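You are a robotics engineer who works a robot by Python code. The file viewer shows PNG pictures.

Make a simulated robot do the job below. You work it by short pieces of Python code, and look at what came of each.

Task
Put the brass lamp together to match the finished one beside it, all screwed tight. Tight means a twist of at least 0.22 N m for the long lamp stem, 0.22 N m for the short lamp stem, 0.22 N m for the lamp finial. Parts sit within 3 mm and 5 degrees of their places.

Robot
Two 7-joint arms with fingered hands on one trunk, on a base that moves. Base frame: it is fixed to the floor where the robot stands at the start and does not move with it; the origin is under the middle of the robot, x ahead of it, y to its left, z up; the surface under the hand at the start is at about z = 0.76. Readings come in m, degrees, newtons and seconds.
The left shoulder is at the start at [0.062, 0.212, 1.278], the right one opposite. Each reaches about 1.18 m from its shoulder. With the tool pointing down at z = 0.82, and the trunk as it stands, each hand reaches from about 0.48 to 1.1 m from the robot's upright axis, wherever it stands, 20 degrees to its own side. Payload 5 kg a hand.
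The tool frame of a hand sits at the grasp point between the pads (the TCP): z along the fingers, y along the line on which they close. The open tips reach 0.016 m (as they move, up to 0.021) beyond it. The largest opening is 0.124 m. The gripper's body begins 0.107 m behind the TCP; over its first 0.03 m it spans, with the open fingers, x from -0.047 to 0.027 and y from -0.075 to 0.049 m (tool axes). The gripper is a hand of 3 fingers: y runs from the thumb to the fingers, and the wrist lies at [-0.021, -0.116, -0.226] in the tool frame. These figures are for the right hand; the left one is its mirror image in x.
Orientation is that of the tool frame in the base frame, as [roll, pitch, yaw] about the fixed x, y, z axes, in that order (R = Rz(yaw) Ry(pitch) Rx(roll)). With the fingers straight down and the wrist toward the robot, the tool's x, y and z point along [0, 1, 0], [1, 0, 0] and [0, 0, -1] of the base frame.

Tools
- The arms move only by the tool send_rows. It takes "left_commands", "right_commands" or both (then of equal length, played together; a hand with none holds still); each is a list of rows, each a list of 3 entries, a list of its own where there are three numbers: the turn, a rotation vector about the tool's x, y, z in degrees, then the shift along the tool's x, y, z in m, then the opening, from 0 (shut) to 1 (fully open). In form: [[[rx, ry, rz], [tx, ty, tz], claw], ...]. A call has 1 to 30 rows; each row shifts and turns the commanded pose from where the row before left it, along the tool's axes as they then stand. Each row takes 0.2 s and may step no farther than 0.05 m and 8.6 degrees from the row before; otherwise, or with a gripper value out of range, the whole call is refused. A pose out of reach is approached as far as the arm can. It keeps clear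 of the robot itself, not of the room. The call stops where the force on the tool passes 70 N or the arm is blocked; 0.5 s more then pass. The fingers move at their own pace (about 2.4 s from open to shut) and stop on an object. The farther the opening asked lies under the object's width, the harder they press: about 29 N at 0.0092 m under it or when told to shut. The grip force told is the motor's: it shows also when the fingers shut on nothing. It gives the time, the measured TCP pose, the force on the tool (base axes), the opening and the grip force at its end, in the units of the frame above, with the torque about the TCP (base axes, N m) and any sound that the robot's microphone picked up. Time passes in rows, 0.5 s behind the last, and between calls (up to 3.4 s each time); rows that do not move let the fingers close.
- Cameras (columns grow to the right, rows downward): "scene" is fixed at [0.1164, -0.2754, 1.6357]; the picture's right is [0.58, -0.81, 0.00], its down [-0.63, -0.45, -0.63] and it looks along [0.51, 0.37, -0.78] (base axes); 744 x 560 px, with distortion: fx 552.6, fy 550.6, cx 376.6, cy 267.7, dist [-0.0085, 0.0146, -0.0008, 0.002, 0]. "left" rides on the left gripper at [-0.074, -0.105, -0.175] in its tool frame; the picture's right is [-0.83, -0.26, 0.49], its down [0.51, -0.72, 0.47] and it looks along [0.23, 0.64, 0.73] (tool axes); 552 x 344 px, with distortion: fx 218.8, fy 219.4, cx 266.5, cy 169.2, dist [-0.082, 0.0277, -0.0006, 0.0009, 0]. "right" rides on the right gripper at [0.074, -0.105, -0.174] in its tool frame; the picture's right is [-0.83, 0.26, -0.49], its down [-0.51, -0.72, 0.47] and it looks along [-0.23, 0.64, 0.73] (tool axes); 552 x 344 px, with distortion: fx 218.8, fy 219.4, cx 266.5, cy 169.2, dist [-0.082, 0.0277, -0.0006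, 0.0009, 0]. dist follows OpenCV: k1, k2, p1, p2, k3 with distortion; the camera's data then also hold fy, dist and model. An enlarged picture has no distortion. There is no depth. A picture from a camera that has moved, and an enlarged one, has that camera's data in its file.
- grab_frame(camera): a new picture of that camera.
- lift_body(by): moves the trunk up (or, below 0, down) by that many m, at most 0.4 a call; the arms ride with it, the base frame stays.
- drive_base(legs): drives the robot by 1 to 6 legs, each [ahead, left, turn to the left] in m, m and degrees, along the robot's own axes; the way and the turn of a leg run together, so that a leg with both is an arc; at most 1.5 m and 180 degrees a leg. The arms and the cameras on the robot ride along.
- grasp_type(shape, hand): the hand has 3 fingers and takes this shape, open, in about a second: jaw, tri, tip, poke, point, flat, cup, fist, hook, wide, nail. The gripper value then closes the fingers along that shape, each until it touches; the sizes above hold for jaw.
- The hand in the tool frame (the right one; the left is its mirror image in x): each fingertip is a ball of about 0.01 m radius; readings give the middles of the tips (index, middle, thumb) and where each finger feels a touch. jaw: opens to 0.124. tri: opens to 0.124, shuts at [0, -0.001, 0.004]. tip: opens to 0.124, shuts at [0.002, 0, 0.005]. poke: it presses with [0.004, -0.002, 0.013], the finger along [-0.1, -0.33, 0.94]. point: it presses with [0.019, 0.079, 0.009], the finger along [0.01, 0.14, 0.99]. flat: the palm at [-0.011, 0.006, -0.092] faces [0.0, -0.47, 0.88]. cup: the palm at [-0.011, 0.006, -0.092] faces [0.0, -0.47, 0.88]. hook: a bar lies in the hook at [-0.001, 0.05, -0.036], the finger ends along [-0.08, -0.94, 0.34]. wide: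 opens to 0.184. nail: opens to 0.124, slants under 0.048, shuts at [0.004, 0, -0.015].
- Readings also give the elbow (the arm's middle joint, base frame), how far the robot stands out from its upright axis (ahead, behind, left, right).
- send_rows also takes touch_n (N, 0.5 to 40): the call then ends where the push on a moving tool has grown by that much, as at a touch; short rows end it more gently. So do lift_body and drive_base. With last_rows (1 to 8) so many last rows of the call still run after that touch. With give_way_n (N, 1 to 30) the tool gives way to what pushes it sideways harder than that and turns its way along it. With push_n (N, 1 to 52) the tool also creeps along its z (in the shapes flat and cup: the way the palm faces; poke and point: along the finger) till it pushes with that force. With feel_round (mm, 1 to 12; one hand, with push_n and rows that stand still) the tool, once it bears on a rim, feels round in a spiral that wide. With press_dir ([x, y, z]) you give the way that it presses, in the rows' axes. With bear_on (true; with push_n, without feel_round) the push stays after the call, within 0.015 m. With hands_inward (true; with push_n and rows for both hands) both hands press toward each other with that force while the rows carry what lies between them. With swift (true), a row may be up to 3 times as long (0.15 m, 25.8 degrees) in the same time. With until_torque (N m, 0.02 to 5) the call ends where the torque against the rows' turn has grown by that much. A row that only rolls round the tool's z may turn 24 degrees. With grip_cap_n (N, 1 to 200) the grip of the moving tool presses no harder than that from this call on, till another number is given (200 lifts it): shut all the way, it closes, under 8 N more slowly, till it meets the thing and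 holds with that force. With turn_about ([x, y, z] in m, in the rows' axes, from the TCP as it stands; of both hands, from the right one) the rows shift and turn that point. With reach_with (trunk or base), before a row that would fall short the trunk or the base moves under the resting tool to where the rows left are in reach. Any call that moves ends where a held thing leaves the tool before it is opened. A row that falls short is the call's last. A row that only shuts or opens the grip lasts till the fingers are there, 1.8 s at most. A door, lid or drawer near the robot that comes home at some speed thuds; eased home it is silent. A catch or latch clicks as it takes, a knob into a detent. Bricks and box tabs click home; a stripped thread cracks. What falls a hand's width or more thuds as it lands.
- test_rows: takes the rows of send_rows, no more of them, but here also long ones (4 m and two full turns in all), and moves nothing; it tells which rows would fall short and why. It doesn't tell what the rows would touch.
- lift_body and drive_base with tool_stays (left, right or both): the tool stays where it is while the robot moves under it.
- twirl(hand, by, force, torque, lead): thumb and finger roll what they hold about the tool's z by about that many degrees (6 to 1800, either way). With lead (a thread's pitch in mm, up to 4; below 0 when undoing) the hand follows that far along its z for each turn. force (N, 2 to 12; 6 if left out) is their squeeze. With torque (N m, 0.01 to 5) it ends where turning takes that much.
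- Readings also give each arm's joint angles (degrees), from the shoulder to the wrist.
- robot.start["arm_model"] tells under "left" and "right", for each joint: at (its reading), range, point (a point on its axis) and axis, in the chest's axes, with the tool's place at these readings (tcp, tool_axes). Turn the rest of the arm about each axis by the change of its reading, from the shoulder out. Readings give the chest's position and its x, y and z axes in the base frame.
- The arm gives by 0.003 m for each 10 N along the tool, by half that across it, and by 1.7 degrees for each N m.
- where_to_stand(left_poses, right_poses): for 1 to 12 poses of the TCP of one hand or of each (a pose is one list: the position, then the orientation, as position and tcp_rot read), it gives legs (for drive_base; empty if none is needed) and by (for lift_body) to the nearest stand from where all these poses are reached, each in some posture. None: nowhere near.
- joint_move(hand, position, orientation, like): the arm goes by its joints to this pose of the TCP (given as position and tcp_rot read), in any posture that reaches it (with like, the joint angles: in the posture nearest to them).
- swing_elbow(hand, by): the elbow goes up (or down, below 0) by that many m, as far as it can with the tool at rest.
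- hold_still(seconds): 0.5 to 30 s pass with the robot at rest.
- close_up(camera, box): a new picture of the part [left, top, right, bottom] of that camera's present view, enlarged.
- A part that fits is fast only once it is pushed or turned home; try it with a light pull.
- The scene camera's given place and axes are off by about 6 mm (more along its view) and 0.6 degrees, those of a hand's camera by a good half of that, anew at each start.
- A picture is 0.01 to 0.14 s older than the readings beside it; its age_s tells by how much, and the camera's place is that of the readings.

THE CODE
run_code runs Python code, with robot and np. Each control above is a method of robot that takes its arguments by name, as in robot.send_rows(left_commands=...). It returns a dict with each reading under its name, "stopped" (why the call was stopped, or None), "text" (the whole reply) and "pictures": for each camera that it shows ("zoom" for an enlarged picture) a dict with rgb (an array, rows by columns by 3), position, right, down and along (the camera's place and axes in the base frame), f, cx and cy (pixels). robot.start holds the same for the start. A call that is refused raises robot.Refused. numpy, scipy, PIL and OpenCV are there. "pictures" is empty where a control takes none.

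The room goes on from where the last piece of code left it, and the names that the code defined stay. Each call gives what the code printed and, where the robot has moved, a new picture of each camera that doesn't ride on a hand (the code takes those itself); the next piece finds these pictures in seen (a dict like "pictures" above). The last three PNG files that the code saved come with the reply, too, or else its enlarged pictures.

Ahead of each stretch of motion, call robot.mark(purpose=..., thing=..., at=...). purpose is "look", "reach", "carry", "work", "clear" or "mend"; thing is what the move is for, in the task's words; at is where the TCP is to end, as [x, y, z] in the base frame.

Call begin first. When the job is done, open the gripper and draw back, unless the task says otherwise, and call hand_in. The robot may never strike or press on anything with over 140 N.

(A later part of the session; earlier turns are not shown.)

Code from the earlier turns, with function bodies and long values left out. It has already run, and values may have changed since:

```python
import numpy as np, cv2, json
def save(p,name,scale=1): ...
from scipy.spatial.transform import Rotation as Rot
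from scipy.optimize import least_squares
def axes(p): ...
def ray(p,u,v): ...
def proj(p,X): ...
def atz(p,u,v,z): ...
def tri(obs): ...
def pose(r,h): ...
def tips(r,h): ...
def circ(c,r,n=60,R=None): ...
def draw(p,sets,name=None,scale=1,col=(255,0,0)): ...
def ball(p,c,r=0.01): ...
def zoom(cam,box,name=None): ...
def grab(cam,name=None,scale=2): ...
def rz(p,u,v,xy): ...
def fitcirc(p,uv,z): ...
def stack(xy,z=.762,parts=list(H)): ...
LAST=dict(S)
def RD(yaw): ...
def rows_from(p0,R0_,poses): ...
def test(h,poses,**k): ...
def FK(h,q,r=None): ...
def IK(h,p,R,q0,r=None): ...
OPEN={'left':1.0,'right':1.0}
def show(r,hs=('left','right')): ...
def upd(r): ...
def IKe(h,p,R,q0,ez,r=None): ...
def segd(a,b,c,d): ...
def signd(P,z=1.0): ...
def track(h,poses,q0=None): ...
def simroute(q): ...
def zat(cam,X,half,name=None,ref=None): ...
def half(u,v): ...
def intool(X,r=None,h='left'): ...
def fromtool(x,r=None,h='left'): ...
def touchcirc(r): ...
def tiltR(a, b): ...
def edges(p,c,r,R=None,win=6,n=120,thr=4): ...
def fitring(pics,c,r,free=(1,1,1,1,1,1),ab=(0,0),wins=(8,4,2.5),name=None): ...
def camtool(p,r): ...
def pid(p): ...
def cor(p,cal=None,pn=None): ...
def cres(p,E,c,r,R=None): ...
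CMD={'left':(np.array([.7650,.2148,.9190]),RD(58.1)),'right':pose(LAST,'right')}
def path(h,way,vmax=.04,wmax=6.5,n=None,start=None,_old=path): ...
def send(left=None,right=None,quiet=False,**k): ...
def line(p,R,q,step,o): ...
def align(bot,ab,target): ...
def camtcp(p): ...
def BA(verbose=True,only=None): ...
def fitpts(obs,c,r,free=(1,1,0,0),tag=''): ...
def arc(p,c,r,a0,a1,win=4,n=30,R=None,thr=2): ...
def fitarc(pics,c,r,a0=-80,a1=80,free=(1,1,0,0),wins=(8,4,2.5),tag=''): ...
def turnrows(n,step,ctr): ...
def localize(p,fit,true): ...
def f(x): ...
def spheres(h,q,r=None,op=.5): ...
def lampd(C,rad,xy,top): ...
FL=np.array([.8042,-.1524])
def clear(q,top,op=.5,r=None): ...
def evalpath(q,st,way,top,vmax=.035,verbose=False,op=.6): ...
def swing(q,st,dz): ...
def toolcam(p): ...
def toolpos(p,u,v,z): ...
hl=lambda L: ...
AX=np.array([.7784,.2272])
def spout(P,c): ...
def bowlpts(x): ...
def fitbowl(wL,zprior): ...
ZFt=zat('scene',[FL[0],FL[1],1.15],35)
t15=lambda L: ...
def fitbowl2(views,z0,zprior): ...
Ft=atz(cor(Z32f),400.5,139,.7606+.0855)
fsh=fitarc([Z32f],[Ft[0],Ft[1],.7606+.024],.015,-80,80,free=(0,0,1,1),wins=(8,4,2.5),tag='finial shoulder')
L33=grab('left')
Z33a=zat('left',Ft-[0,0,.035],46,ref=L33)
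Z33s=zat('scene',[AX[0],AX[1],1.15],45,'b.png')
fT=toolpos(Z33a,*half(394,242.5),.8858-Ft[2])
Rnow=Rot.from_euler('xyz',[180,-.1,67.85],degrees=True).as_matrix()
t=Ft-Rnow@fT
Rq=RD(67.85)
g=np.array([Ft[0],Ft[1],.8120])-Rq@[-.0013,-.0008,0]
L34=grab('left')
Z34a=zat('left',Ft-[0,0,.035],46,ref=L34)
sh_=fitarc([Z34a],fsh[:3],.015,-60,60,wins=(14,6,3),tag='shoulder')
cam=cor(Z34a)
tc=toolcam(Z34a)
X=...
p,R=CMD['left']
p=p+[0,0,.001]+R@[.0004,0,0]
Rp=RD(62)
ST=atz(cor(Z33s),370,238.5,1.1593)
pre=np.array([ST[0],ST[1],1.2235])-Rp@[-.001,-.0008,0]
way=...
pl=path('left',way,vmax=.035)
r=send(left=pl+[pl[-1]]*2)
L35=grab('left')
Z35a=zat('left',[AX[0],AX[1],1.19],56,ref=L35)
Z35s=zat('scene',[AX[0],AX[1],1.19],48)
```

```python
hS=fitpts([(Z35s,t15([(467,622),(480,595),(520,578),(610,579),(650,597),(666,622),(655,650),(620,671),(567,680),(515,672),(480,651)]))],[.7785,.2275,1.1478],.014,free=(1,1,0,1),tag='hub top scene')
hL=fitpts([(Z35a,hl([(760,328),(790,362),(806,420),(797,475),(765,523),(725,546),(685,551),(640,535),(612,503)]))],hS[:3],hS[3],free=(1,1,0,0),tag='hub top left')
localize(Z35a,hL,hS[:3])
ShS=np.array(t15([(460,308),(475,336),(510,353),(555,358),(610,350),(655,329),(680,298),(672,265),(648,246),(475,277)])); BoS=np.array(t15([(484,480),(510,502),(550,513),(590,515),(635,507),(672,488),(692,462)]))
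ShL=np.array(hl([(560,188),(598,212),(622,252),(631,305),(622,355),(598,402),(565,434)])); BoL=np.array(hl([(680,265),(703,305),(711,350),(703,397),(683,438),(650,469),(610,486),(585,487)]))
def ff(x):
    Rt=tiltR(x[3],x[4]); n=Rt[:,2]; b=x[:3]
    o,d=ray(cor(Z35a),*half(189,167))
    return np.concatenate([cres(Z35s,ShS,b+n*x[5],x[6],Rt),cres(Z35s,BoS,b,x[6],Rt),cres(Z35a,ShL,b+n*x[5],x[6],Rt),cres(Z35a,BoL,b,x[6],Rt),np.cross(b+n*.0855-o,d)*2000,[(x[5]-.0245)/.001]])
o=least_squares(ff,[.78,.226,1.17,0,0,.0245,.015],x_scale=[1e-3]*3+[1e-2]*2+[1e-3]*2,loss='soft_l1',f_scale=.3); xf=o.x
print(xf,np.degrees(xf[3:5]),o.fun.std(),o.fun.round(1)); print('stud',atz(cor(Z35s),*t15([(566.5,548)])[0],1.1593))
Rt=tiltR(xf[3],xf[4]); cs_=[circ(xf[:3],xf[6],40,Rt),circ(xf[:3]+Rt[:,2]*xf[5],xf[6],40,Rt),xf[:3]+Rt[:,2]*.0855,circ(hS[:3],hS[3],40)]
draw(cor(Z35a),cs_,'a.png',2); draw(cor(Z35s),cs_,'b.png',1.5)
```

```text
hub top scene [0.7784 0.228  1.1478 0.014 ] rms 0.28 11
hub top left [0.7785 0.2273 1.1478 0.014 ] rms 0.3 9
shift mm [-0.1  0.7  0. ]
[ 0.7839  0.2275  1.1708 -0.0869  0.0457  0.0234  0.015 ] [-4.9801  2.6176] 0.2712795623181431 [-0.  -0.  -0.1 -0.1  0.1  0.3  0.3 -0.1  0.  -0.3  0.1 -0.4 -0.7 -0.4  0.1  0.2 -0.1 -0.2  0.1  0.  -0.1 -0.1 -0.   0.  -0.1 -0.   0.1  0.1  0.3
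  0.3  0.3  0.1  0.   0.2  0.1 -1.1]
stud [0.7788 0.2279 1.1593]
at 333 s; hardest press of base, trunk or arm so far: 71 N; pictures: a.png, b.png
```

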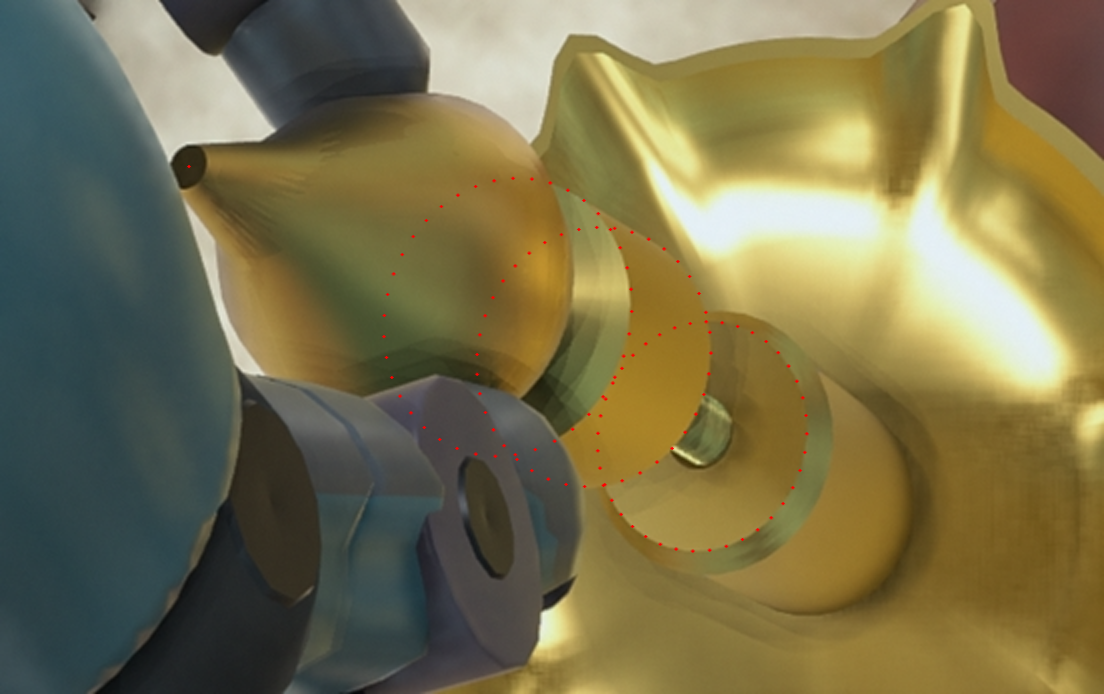

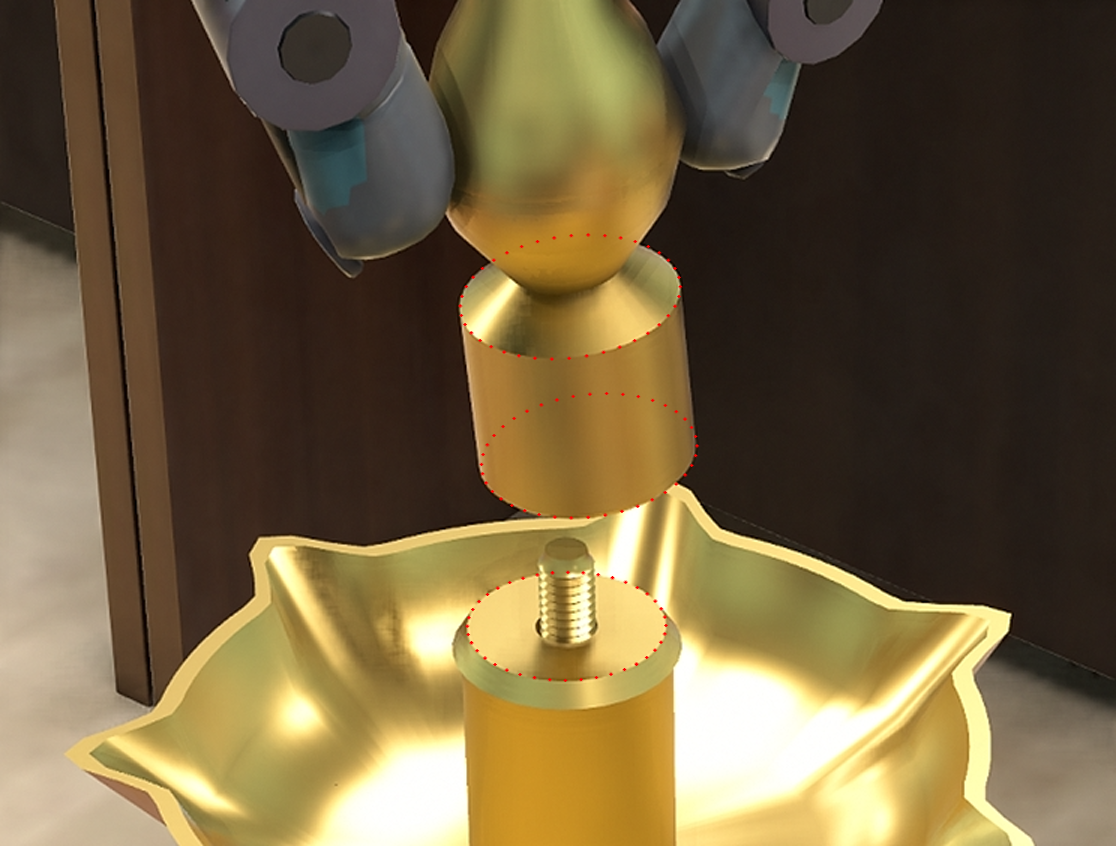

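```python
CMD['left']=(np.array([.7807,.2297,1.2206]),Rot.from_euler('xyz',[179.9,.05,61.95],degrees=True).as_matrix())
ST=np.array([.7786,.2277,1.1593])
p1,R1_=align(xf[:3],xf[3:5],ST+[0,0,.0045])
r=send(left=path('left',[(p1,R1_,0)],n=5))
L36=grab('left'); Z36a=zat('left',[AX[0],AX[1],1.185],56,ref=L36); save(Z36a,'a.png',2); print(camtcp(L36))
Z36s=zat('scene',[AX[0],AX[1],1.19],48); save(Z36s,'b.png',1.5)
```

```text
left read-cmd mm [-0.9 -0.9  1.9] deg [ 0.02 -0.13  0.04]
t 334.7 stopped None
left [0.7788, 0.2267, 1.2156] [-174.6, 0.0, 62.0] F [0.1, 0.1, -2.2] T [0.01, 0.01, 0.01] gap 0.0299 grip 18.0 
   tips [[-0.0018, 0.0231, 0.0043], [0.0132, -0.0035, -0.0705], [-0.0005, -0.026, 0.0035]] q [138.9, 51.2, -104.6, 95.4, 97.6, -63.6, 16.4]
   left_touch [[-0.0022, 0.0171, 0.0025], None, [-0.0001, -0.0183, 0.0055]]
   left joints allow a turn about the tool's z of [120.0, -170.0]
   hardest press of base, trunk or arm so far 71 N
   stops so far 1
[0.7788 0.226  1.2151]
at 335 s; hardest press of base, trunk or arm so far: 71 N; pictures: scene, a.png, b.png
```

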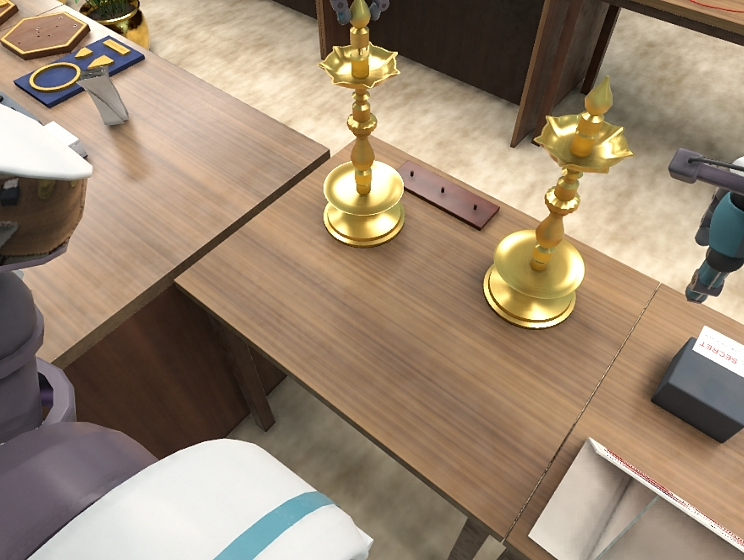

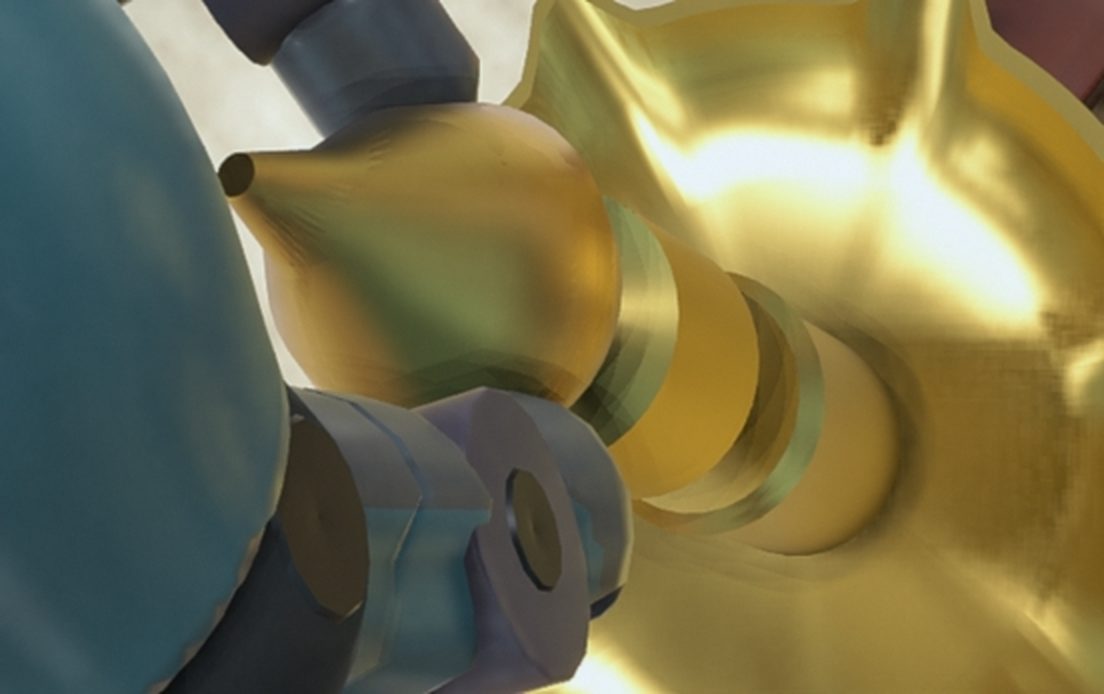

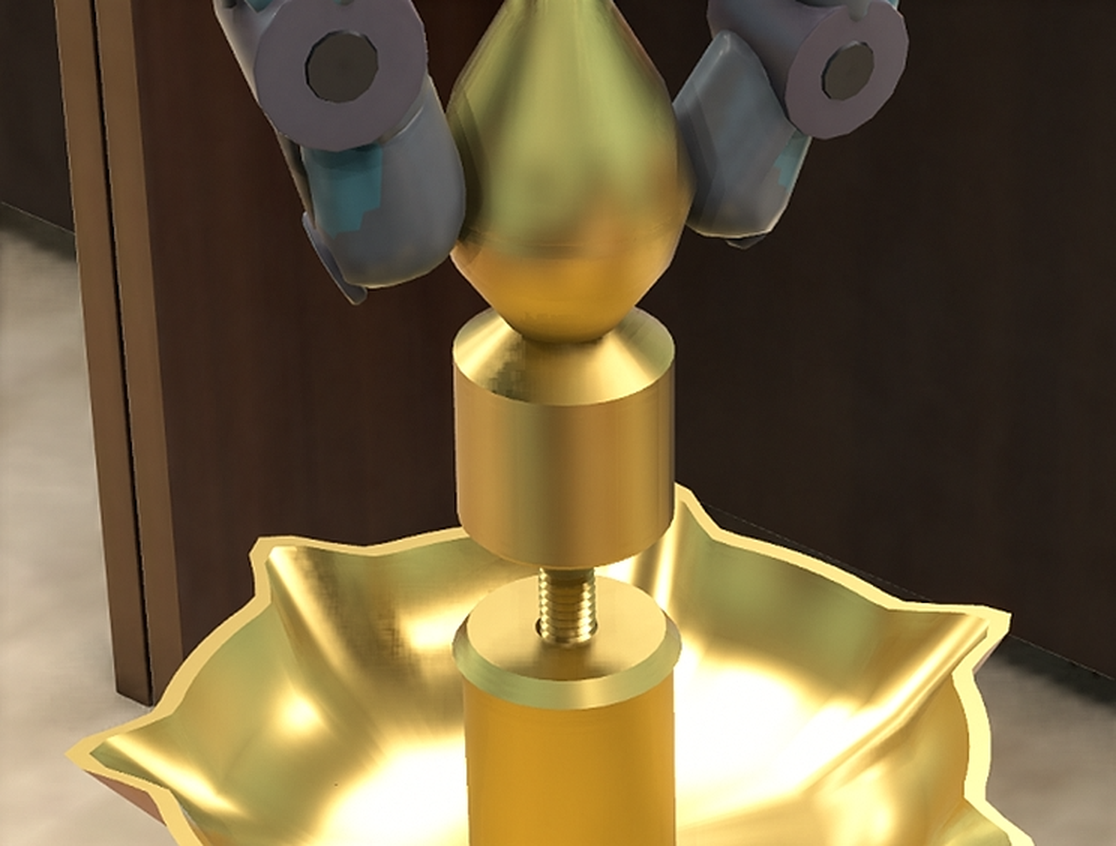

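```python
hL=fitpts([(Z36a,hl([(755,305),(783,340),(797,385),(793,430),(770,475),(735,503),(690,515),(655,506)]))],hS[:3],hS[3],free=(1,1,0,0),tag='hub top left')
localize(Z36a,hL,hS[:3])
ShS=np.array(t15([(454,353),(465,378),(500,397),(560,405),(615,399),(655,381),(675,350),(660,320),(637,308),(480,313)])); BoS=np.array(t15([(459,520),(478,545),(520,563),(565,568),(610,564),(650,546),(673,520)]))
ShL=np.array(hl([(608,197),(646,221),(670,261),(679,314),(670,364),(646,411),(613,443)])); BoL=np.array(hl([(728,274),(751,314),(758,359),(750,406),(730,447),(697,478),(657,496),(635,498)]))
def ff(x):
    Rt=tiltR(x[3],x[4]); n=Rt[:,2]; b=x[:3]
    o,d=ray(cor(Z36a),*half(237,175))
    return np.concatenate([cres(Z36s,ShS,b+n*x[5],x[6],Rt),cres(Z36s,BoS,b,x[6],Rt),cres(Z36a,ShL,b+n*x[5],x[6],Rt),cres(Z36a,BoL,b,x[6],Rt),np.cross(b+n*.0855-o,d)*2000,[(x[5]-.0238)/.001]])
o=least_squares(ff,[.78,.226,1.165,0,0,.024,.015],x_scale=[1e-3]*3+[1e-2]*2+[1e-3]*2,loss='soft_l1',f_scale=.3); xf=o.x
print(xf,np.degrees(xf[3:5]),o.fun.std())
d=ST[:2]-xf[:2]; print('shift',d); assert np.linalg.norm(d)<.003 and np.linalg.norm(np.degrees(xf[3:5]))<2
p,R=CMD['left']; q=p+[d[0],d[1],-.002]
r=send(left=[(q,R,0)]+line(q,R,q-[0,0,.014],.002,0),touch_n=3.5)
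Z37s=zat('scene',[AX[0],AX[1],1.19],48); save(Z37s,'b.png',1.5)
sh=fitarc([Z37s],[ST[0],ST[1],1.177],.015,-80,80,free=(0,0,1,1),wins=(12,5,3),tag='shoulder z')
sf=fitarc([ZFt],[FL[0],FL[1],1.172],.015,-70,70,free=(0,0,1,0),wins=(12,5,3),tag='model shoulder z')
```

```text
hub top left [0.7773 0.2265 1.1478 0.014 ] rms 0.12 8
shift mm [1.1 1.5 0. ]
[ 0.7782  0.2271  1.1654  0.0022 -0.0033  0.0234  0.0149] [ 0.1275 -0.1883] 0.1786383916416844
shift [0.0004 0.0006]
left read-cmd mm [-1.9 -1.7  5.9] deg [ 0.07 -0.05  0.04]
t 336.9 stopped stopped in row 9 (left hand): the force on the tool changed by as much as was asked; the commanded pose now lies on the row's line, as far along as the tool got
left [0.7782, 0.2265, 1.2036] [-174.5, 0.0, 62.0] F [-0.7, -1.6, -3.0] T [0.0, 0.0, 0.04] gap 0.0298 grip 17.9 
   tips [[-0.0018, 0.0231, 0.0043], [0.0132, -0.0035, -0.0705], [-0.0005, -0.026, 0.0035]] q [138.9, 51.5, -105.6, 96.1, 97.2, -62.5, 16.7]
   left_touch [[-0.003, 0.0169, 0.0024], None, [-0.0002, -0.0193, 0.0054]]
   left joints allow a turn about the tool's z of [130.0, -170.0]
   hardest press of base, trunk or arm so far 71 N
   stops so far 1
   stopped in row 9 (left hand) the force on the tool changed by as much as was asked; the commanded pose now lies on the row's line, as far along as the tool got
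shoulder z [0.7786 0.2277 1.1763 0.015 ] med 0.15 30
model shoulder z [ 0.8042 -0.1524  1.1727  0.015 ] med 0.1 30
at 337 s; hardest press of base, trunk or arm so far: 71 N; pictures: scene, b.png
```

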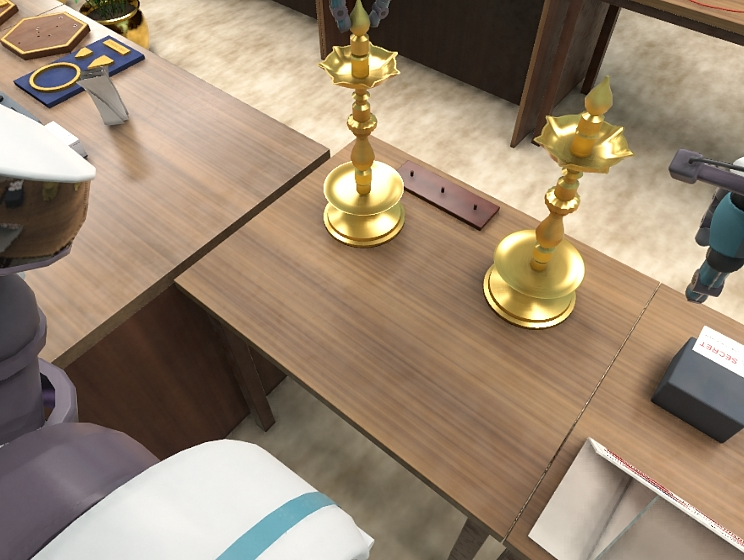

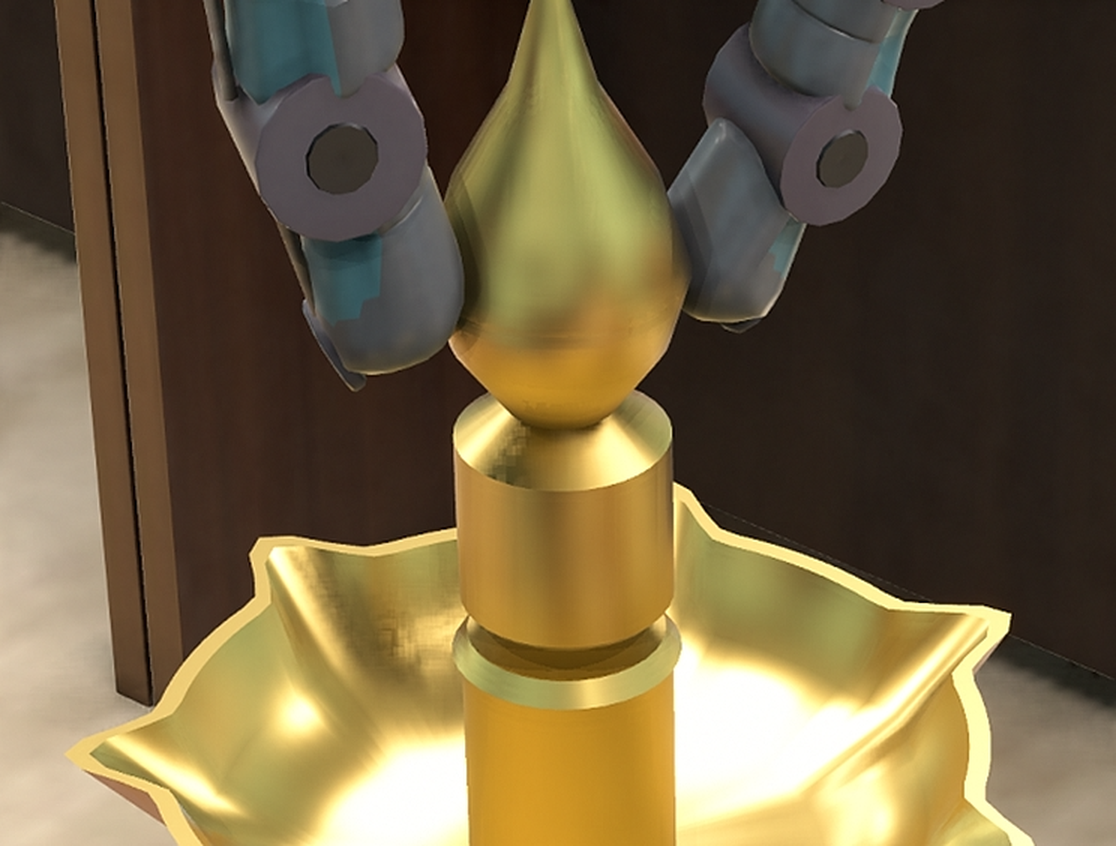

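```python
robot.mark(purpose='work',thing='lamp finial',at=[float(ST[0]),float(ST[1]),1.199])
r=upd(robot.twirl(hand='left',by=1050,force=8,torque=0.08,lead=1.9)); show(r,['left'])
Z38s=zat('scene',[AX[0],AX[1],1.19],48); save(Z38s,'b.png',1.5)
hb=fitarc([Z38s],[.7785,.2275,1.1447],.0162,-50,50,free=(1,1,0,0),wins=(8,4,3),tag='hub lip')
sh=fitarc([Z38s],[ST[0],ST[1],1.1725],.015,-80,80,free=(0,0,1,1),wins=(12,5,3),tag='shoulder z')
L38=grab('left'); Z38a=zat('left',[AX[0],AX[1],1.195],50,ref=L38); save(Z38a,'a.png',2); print(camtcp(L38))
```

```text
t 388.5 stopped the twist at the wrist rose to the torque asked for
left [0.7778, 0.227, 1.1993] [-174.4, 0.0, 62.0] F [0.5, 0.9, 0.7] T [0.01, 0.0, -0.01] gap 0.0319 grip 0.1 
   tips [[-0.0087, 0.0268, 0.0042], [0.0131, -0.003, -0.0629], [0.0056, -0.0291, 0.0035]] q [138.6, 51.7, -105.5, 96.3, 96.8, -62.3, 16.9]
   hardest press of base, trunk or arm so far 71 N
   stops so far 1
   fingers rolled 995.0
   strokes 26
hub lip [0.7783 0.2281 1.1447 0.0162] med 0.02 30
shoulder z [0.7786 0.2277 1.1716 0.0154] med 0.08 27
[0.7794 0.2283 1.1991]
at 389 s; hardest press of base, trunk or arm so far: 71 N; pictures: scene, b.png, a.png
```

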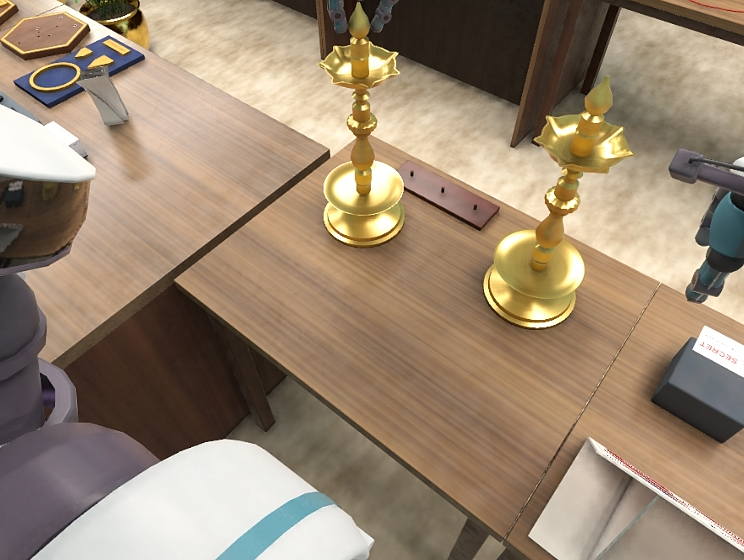

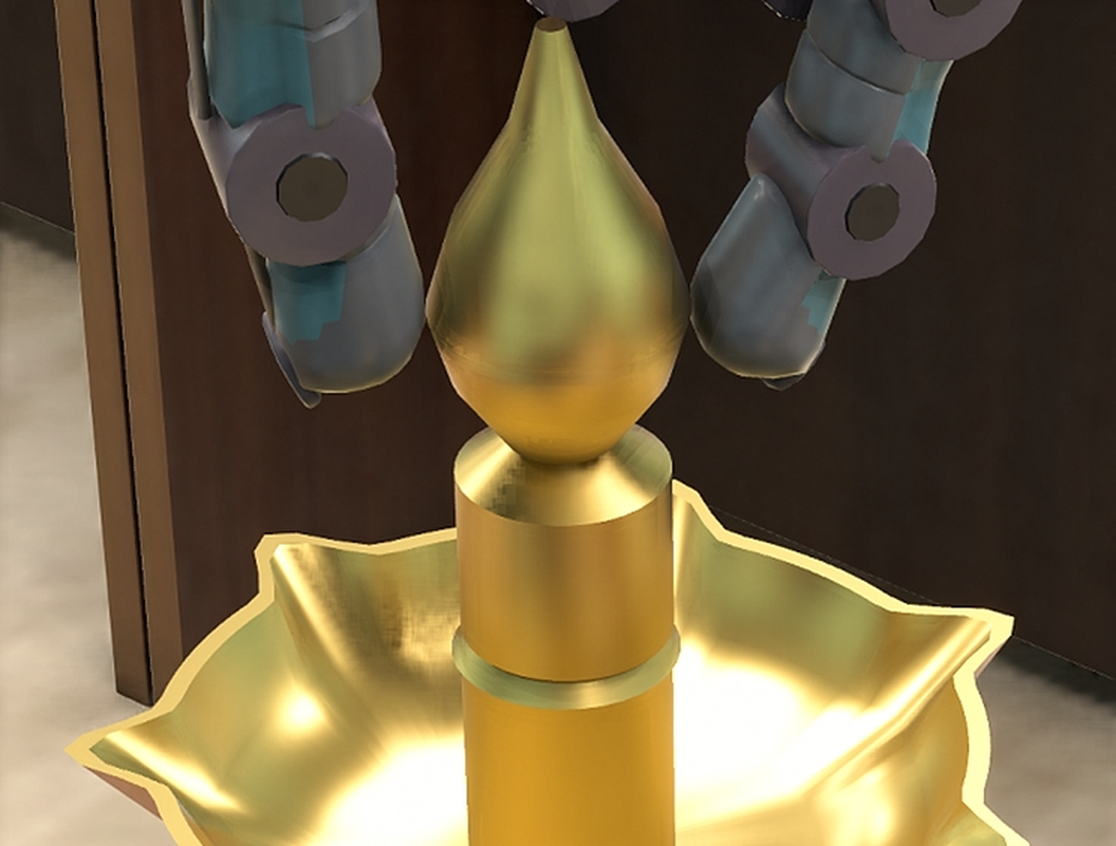

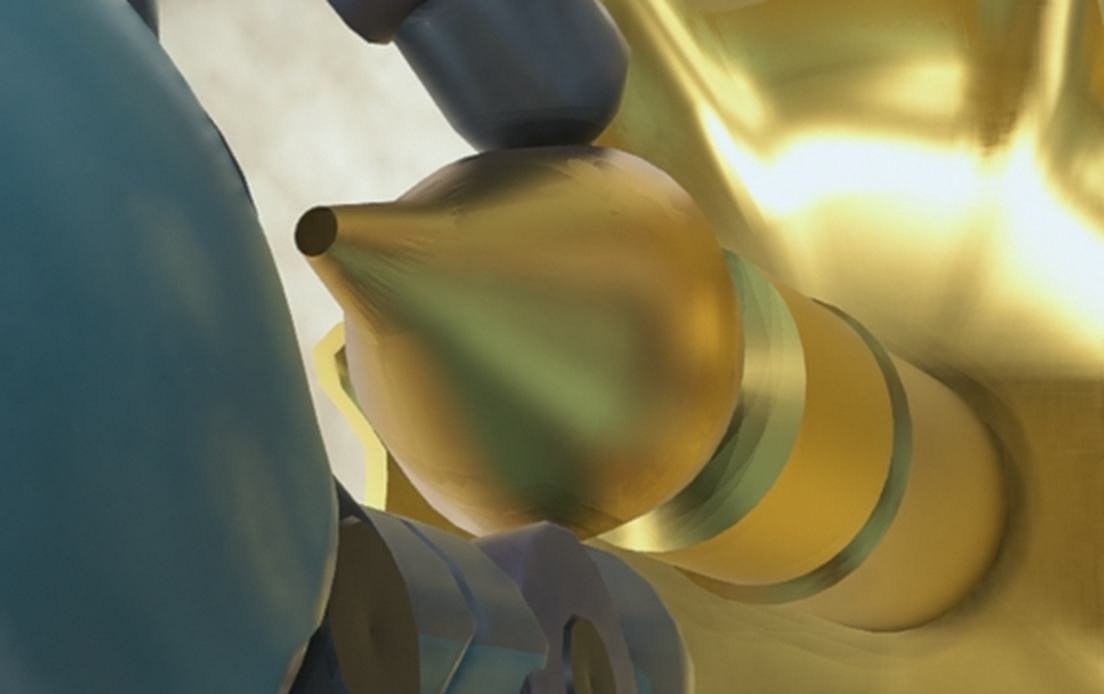

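```python
AXt=np.array([.7786,.2279]); Rnow=Rot.from_euler('xyz',[-174.45,0,62.0],degrees=True).as_matrix()
tipX=np.array([AXt[0],AXt[1],1.1480+.0855]); fT=toolpos(Z38a,*half(316,231),(Rnow.T@(tipX-[.7786,.2275,1.1992]))[2]); t=tipX-Rnow@fT; print(fT,t)
CMD['left']=(np.array([t[0],t[1],1.1992]),Rnow); OPEN['left']=.33
R=RD(62); p=np.array([AXt[0],AXt[1],1.2002])-R@[-.0013,-.0008,0]; print(p-CMD['left'][0]); assert np.linalg.norm(p-CMD['left'][0])<.004
pl=[(a,b,.34) for a,b,c in path('left',[(p,R,.34)],n=3)]
r=send(left=pl+[(p,R,0),(p,R,0),(p,R,0)],grip_cap_n=200)
assert r['left_touch'][0] is not None and r['left_touch'][2] is not None and r['left_finger_gap']>.024
pl=turnrows(28,2.2,AXt)
r=send(left=pl,until_torque=0.32)
Z39s=zat('scene',[AX[0],AX[1],1.19],48); save(Z39s,'b.png',1.5)
hb=fitarc([Z39s],[.7785,.2275,1.1447],.0162,-50,50,free=(1,1,0,0),wins=(8,4,3),tag='hub lip')
sh=fitarc([Z39s],[ST[0],ST[1],1.1725],.015,-80,80,free=(0,0,1,1),wins=(12,5,3),tag='shoulder z')
Z39t=zat('scene',[AX[0],AX[1],1.045],35,'a.png')
```

```text
[-0.0013 -0.0037 -0.0341] [0.7796 0.2289 1.1992]
[ 0.0003 -0.0002  0.001 ]
left read-cmd mm [-1.2 -1.5  0.8] deg [-0.09  0.05 -0.2 ]
t 391.6 stopped None
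left [0.7787, 0.2272, 1.201] [-180.0, 0.1, 61.8] F [-2.8, -0.6, 1.4] T [0.02, 0.1, -0.07] gap 0.0264 grip 29.2 
   tips [[-0.002, 0.0221, 0.0048], [0.0133, -0.0038, -0.0706], [0.0014, -0.0254, 0.0034]] q [137.9, 54.5, -104.7, 99.6, 93.6, -57.3, 18.6]
   left_mean force [-0.18, 1.2, 0.86]
   left_touch [[-0.0019, 0.016, 0.0067], None, [0.0021, -0.0194, 0.0056]]
   right_mean force [-0.32, 0.0, 0.17]
   left joints allow a turn about the tool's z of [170.0, -170.0]
   hardest press of base, trunk or arm so far 71 N
   stops so far 1
left read-cmd mm [ 0.9 -0.6  2.1] deg [-0.56 -0.38 13.9 ]
t 397.7 stopped stopped in row 23 (left hand): the torque grew by the amount asked; the commanded pose is now the measured one
left [0.7808, 0.2265, 1.2023] [179.4, -0.3, 14.3] F [1.5, -0.8, -0.3] T [0.03, 0.0, 0.22] gap 0.0265 grip 28.9 
   tips [[-0.002, 0.0221, 0.0048], [0.0125, -0.003, -0.0712], [0.0013, -0.024, 0.0023]] q [128.1, 50.1, -93.2, 83.0, 123.6, -70.8, -44.8]
   left_touch [[-0.0027, 0.0169, 0.0077], None, [-0.0014, -0.0177, 0.0049]]
   left joints allow a turn about the tool's z of [120.0, -220.0]
   hardest press of base, trunk or arm so far 71 N
   stops so far 1
   stopped in row 23 (left hand) the torque grew by the amount asked; the commanded pose is now the measured one
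hub lip [0.7781 0.2279 1.1447 0.0162] med 0.01 30
shoulder z [0.7786 0.2277 1.1714 0.0155] med 0.14 28
at 398 s; hardest press of base, trunk or arm so far: 71 N; pictures: scene, b.png, a.png
```

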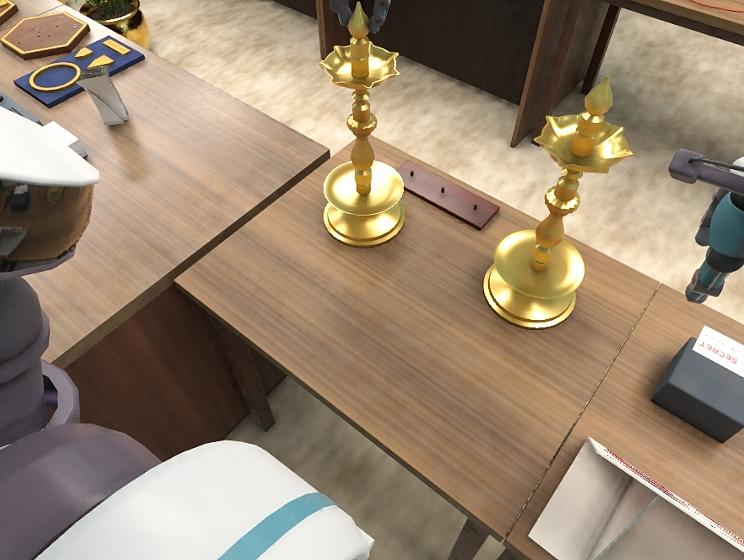

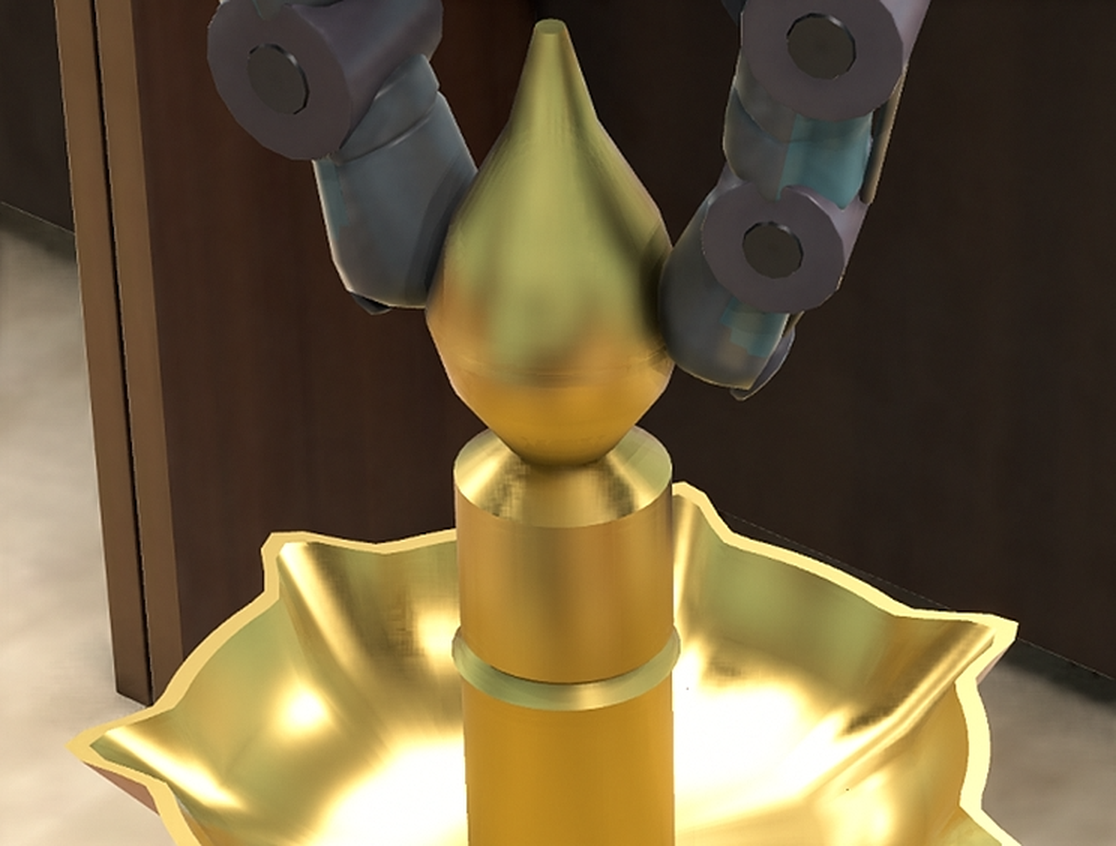

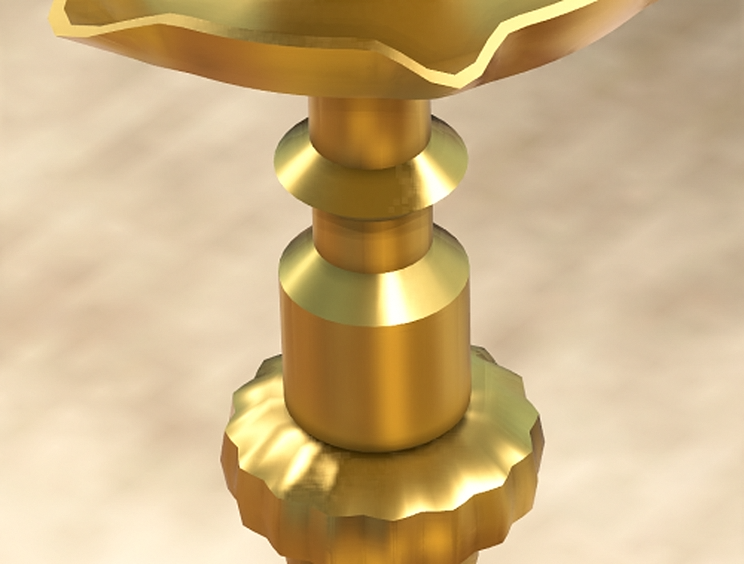

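```python
pl=[(a-[0,0,min(.001,.0005*(i+1))],b,c) for i,(a,b,c) in enumerate(turnrows(14,2.0,AXt))]
r=send(left=pl,until_torque=0.12)
Z40s=zat('scene',[AX[0],AX[1],1.19],48); save(Z40s,'b.png',1.5)
Z40t=zat('scene',[AX[0],AX[1],1.045],35,'a.png')
```

```text
left read-cmd mm [1.7 0.9 1. ] deg [ 0.1 -0.  22.1]
t 399.1 stopped stopped in row 4 (left hand): the torque grew by the amount asked; the commanded pose is now the measured one
left [0.7816, 0.2265, 1.2023] [179.5, -0.3, 8.4] F [2.9, -1.6, 0.1] T [0.08, -0.05, 0.28] gap 0.0265 grip 29.6 
   tips [[-0.002, 0.0221, 0.0048], [0.0125, -0.003, -0.0712], [0.0013, -0.0232, 0.0033]] q [126.7, 48.8, -91.4, 80.4, 125.5, -74.8, -51.1]
   left_touch [[-0.0023, 0.0171, 0.0064], None, [-0.0011, -0.0168, 0.0047]]
   left joints allow a turn about the tool's z of [110.0, -230.0]
   hardest press of base, trunk or arm so far 71 N
   stops so far 1
   stopped in row 4 (left hand) the torque grew by the amount asked; the commanded pose is now the measured one
at 399 s; hardest press of base, trunk or arm so far: 71 N; pictures: scene, b.png, a.png
```

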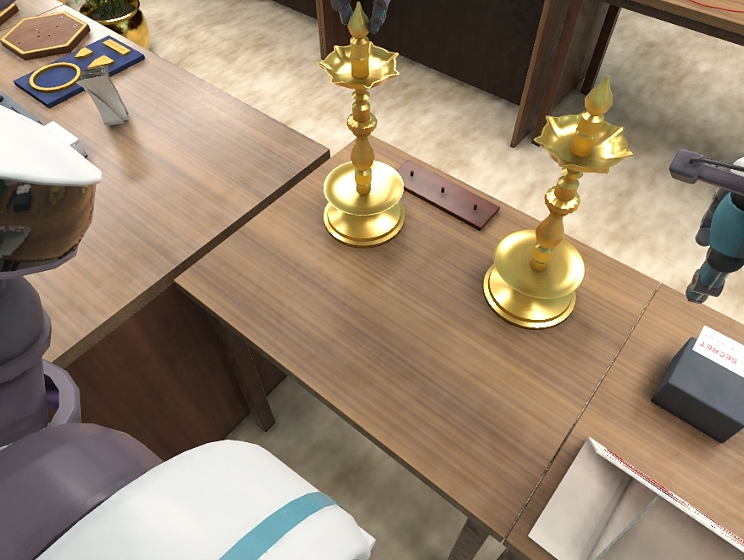

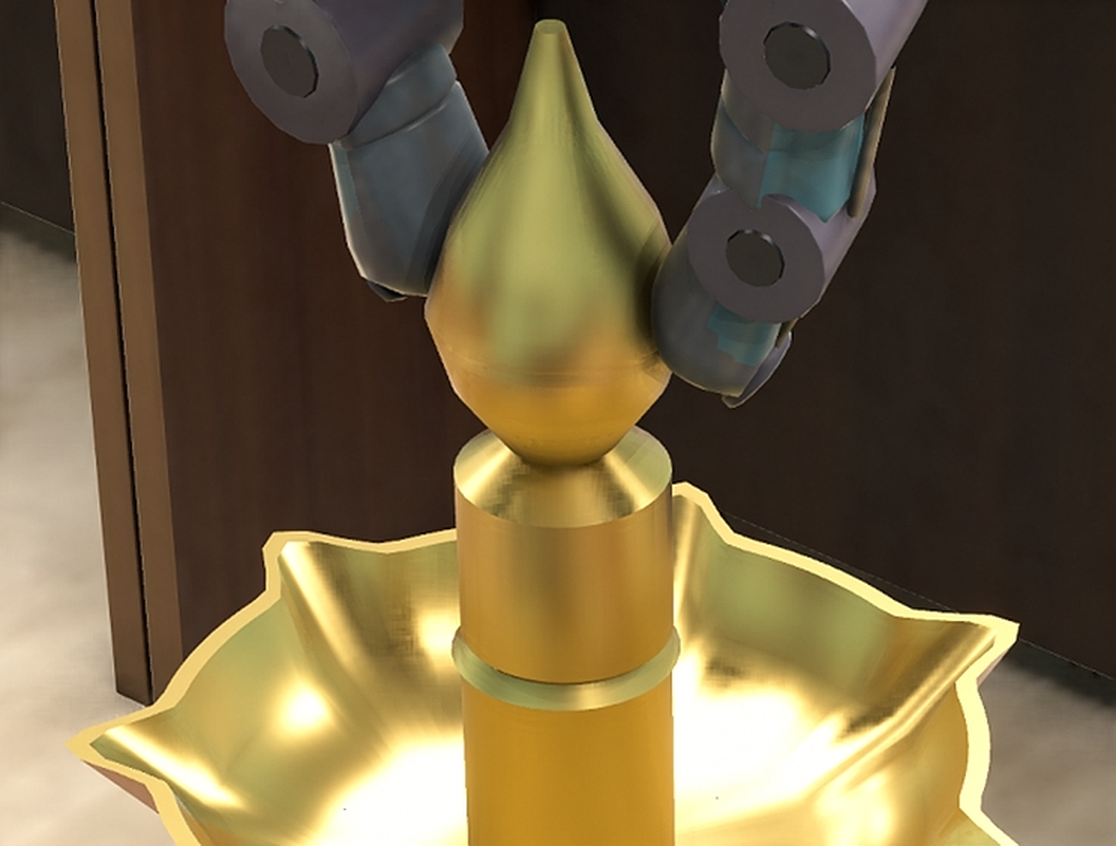

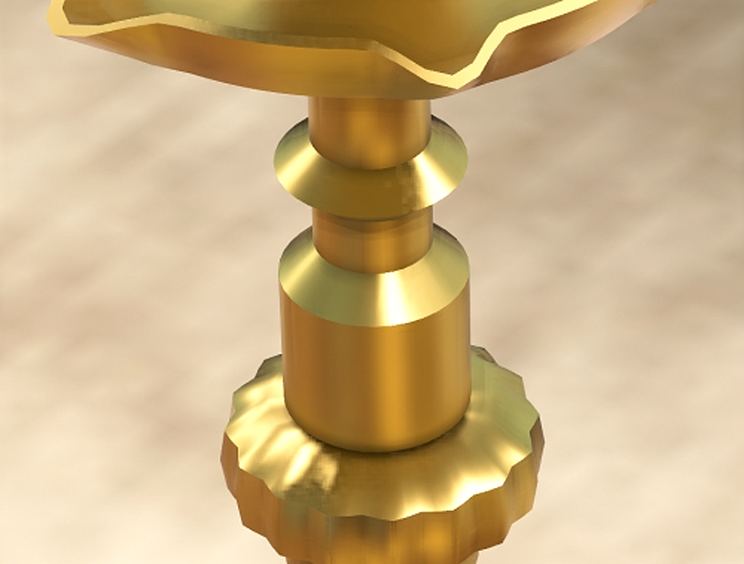

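```python
pl=[(a+[.0003,-.0002,-.0005],b,c) for a,b,c in turnrows(5,1.8,AXt)]
r=send(left=pl+[pl[-1]]*2,until_torque=0.16)
print(r['text'][-400:])
Z41s=zat('scene',[AX[0],AX[1],1.19],48); save(Z41s,'b.png',1.5)
Z41t=zat('scene',[AX[0],AX[1],1.045],35,'a.png')
```

```text
left read-cmd mm [0.3 0.2 0.7] deg [0.  0.  0.2]
t 402.2 stopped None
left [0.7819, 0.226, 1.2025] [179.5, -0.3, -0.4] F [3.3, -0.5, 1.0] T [0.09, -0.05, 0.4] gap 0.0263 grip 29.3 
   tips [[-0.0027, 0.0236, 0.005], [0.0125, -0.003, -0.0712], [-0.0007, -0.0229, 0.0038]] q [125.2, 46.6, -89.4, 76.6, 127.7, -80.5, -59.6]
   left_mean force [4.29, -1.35, 1.21]
   left_touch [[-0.0021, 0.0168, 0.0073], None, [-0.0018, -0.0161, 0.0058]]
   right_mean force [0.14, 0.54, 0.04]
   left joints allow a turn about the tool's z of [100.0, -240.0]
   hardest press of base, trunk or arm so far 71 N
   stops so far 1
25, 1.1864]
left joints allow a turn about the tool's z of: [100.0, -240.0]
trunk travel left (down, up): [-0.466, 0.097]
robot x, y, heading: [-0.0023, 0.0007, -0.1]
stands out: [0.859, 0.26, 0.613, 0.746]
chest position: [0.0441, -0.0004, 1.2833]
chest axes: [[0.9137, 0.0001, -0.4063], [0.0, 1.0, 0.0002], [0.4063, -0.0002, 0.9137]]
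hardest press of base, trunk or arm so far: 71 N
stops so far: 1
at 402 s; hardest press of base, trunk or arm so far: 71 N; pictures: scene, b.png, a.png
```

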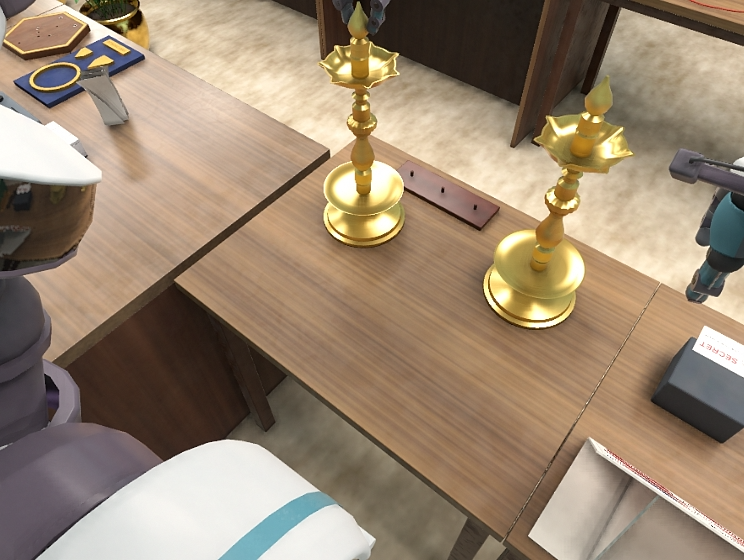

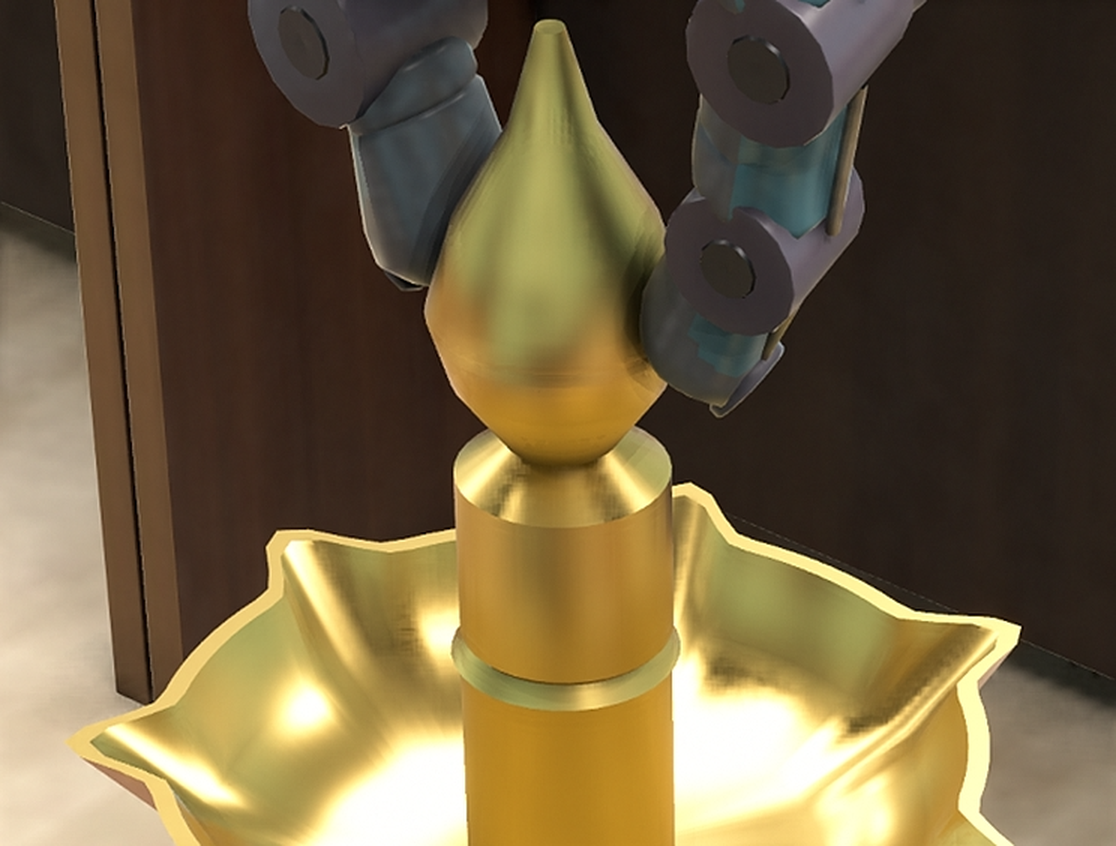

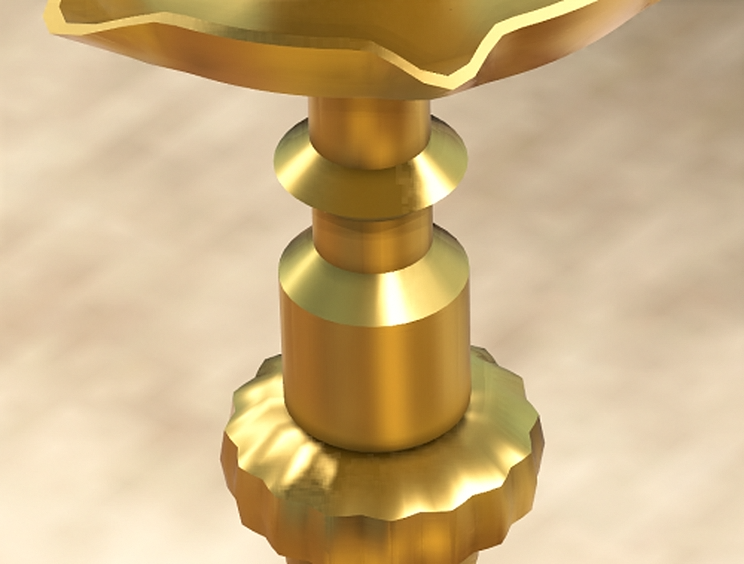

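```python
p,R=CMD['left']; end=np.array([.66,.37,1.27])
robot.mark(purpose='clear',thing='brass lamp',at=[float(a) for a in end])
way=[(p+[0,0,.03],R,.55),(p+[0,0,.062],RD(3),.7),([.73,.29,1.275],RD(25),.9),(end,RD(50),1)]
evalpath(np.array(LAST['left_joint angles']),CMD['left'],way,1.24,op=.8)
OPEN['left']=.45; pl=path('left',way,vmax=.03); print(test('left',pl)['text'].split('\n')[0], track('left',pl)[-1][2][3])
r=send(left=[(p,R,.45)]+pl)
Zf=zoom('scene',[250,0,660,335],'a.png')
Zg=zat('scene',[AX[0],AX[1],1.15],75,'b.png'); Zh=zat('scene',[AX[0],AX[1],.90],85,'c.png')
```

```text
own 0.036 18 other 0.235 22 low 1.237 err 0.0 q [140.  73. -94. 105. 107. -72.  -7.] elbow [0.22 0.66 1.35]
every row is in reach [0.2173 0.6594 1.3485]
left read-cmd mm [-0.3  0.1  0. ] deg [-0.42 -0.04 -0.4 ]
t 407.4 stopped None
left [0.6597, 0.3701, 1.27] [179.7, 0.3, 49.6] F [-0.3, 0.2, 0.2] T [0.02, 0.02, 0.02] gap 0.1158 grip 0.1 
   tips [[0.0, 0.0701, 0.0032], [0.0126, -0.0042, -0.0569], [-0.0002, -0.0709, 0.0021]] q [141.8, 73.4, -95.3, 104.5, 108.2, -71.4, -7.4]
   left joints allow a turn about the tool's z of [150.0, -180.0]
   hardest press of base, trunk or arm so far 71 N
   stops so far 1
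at 411 s; hardest press of base, trunk or arm so far: 71 N; pictures: scene, a.png, b.png, c.png
```

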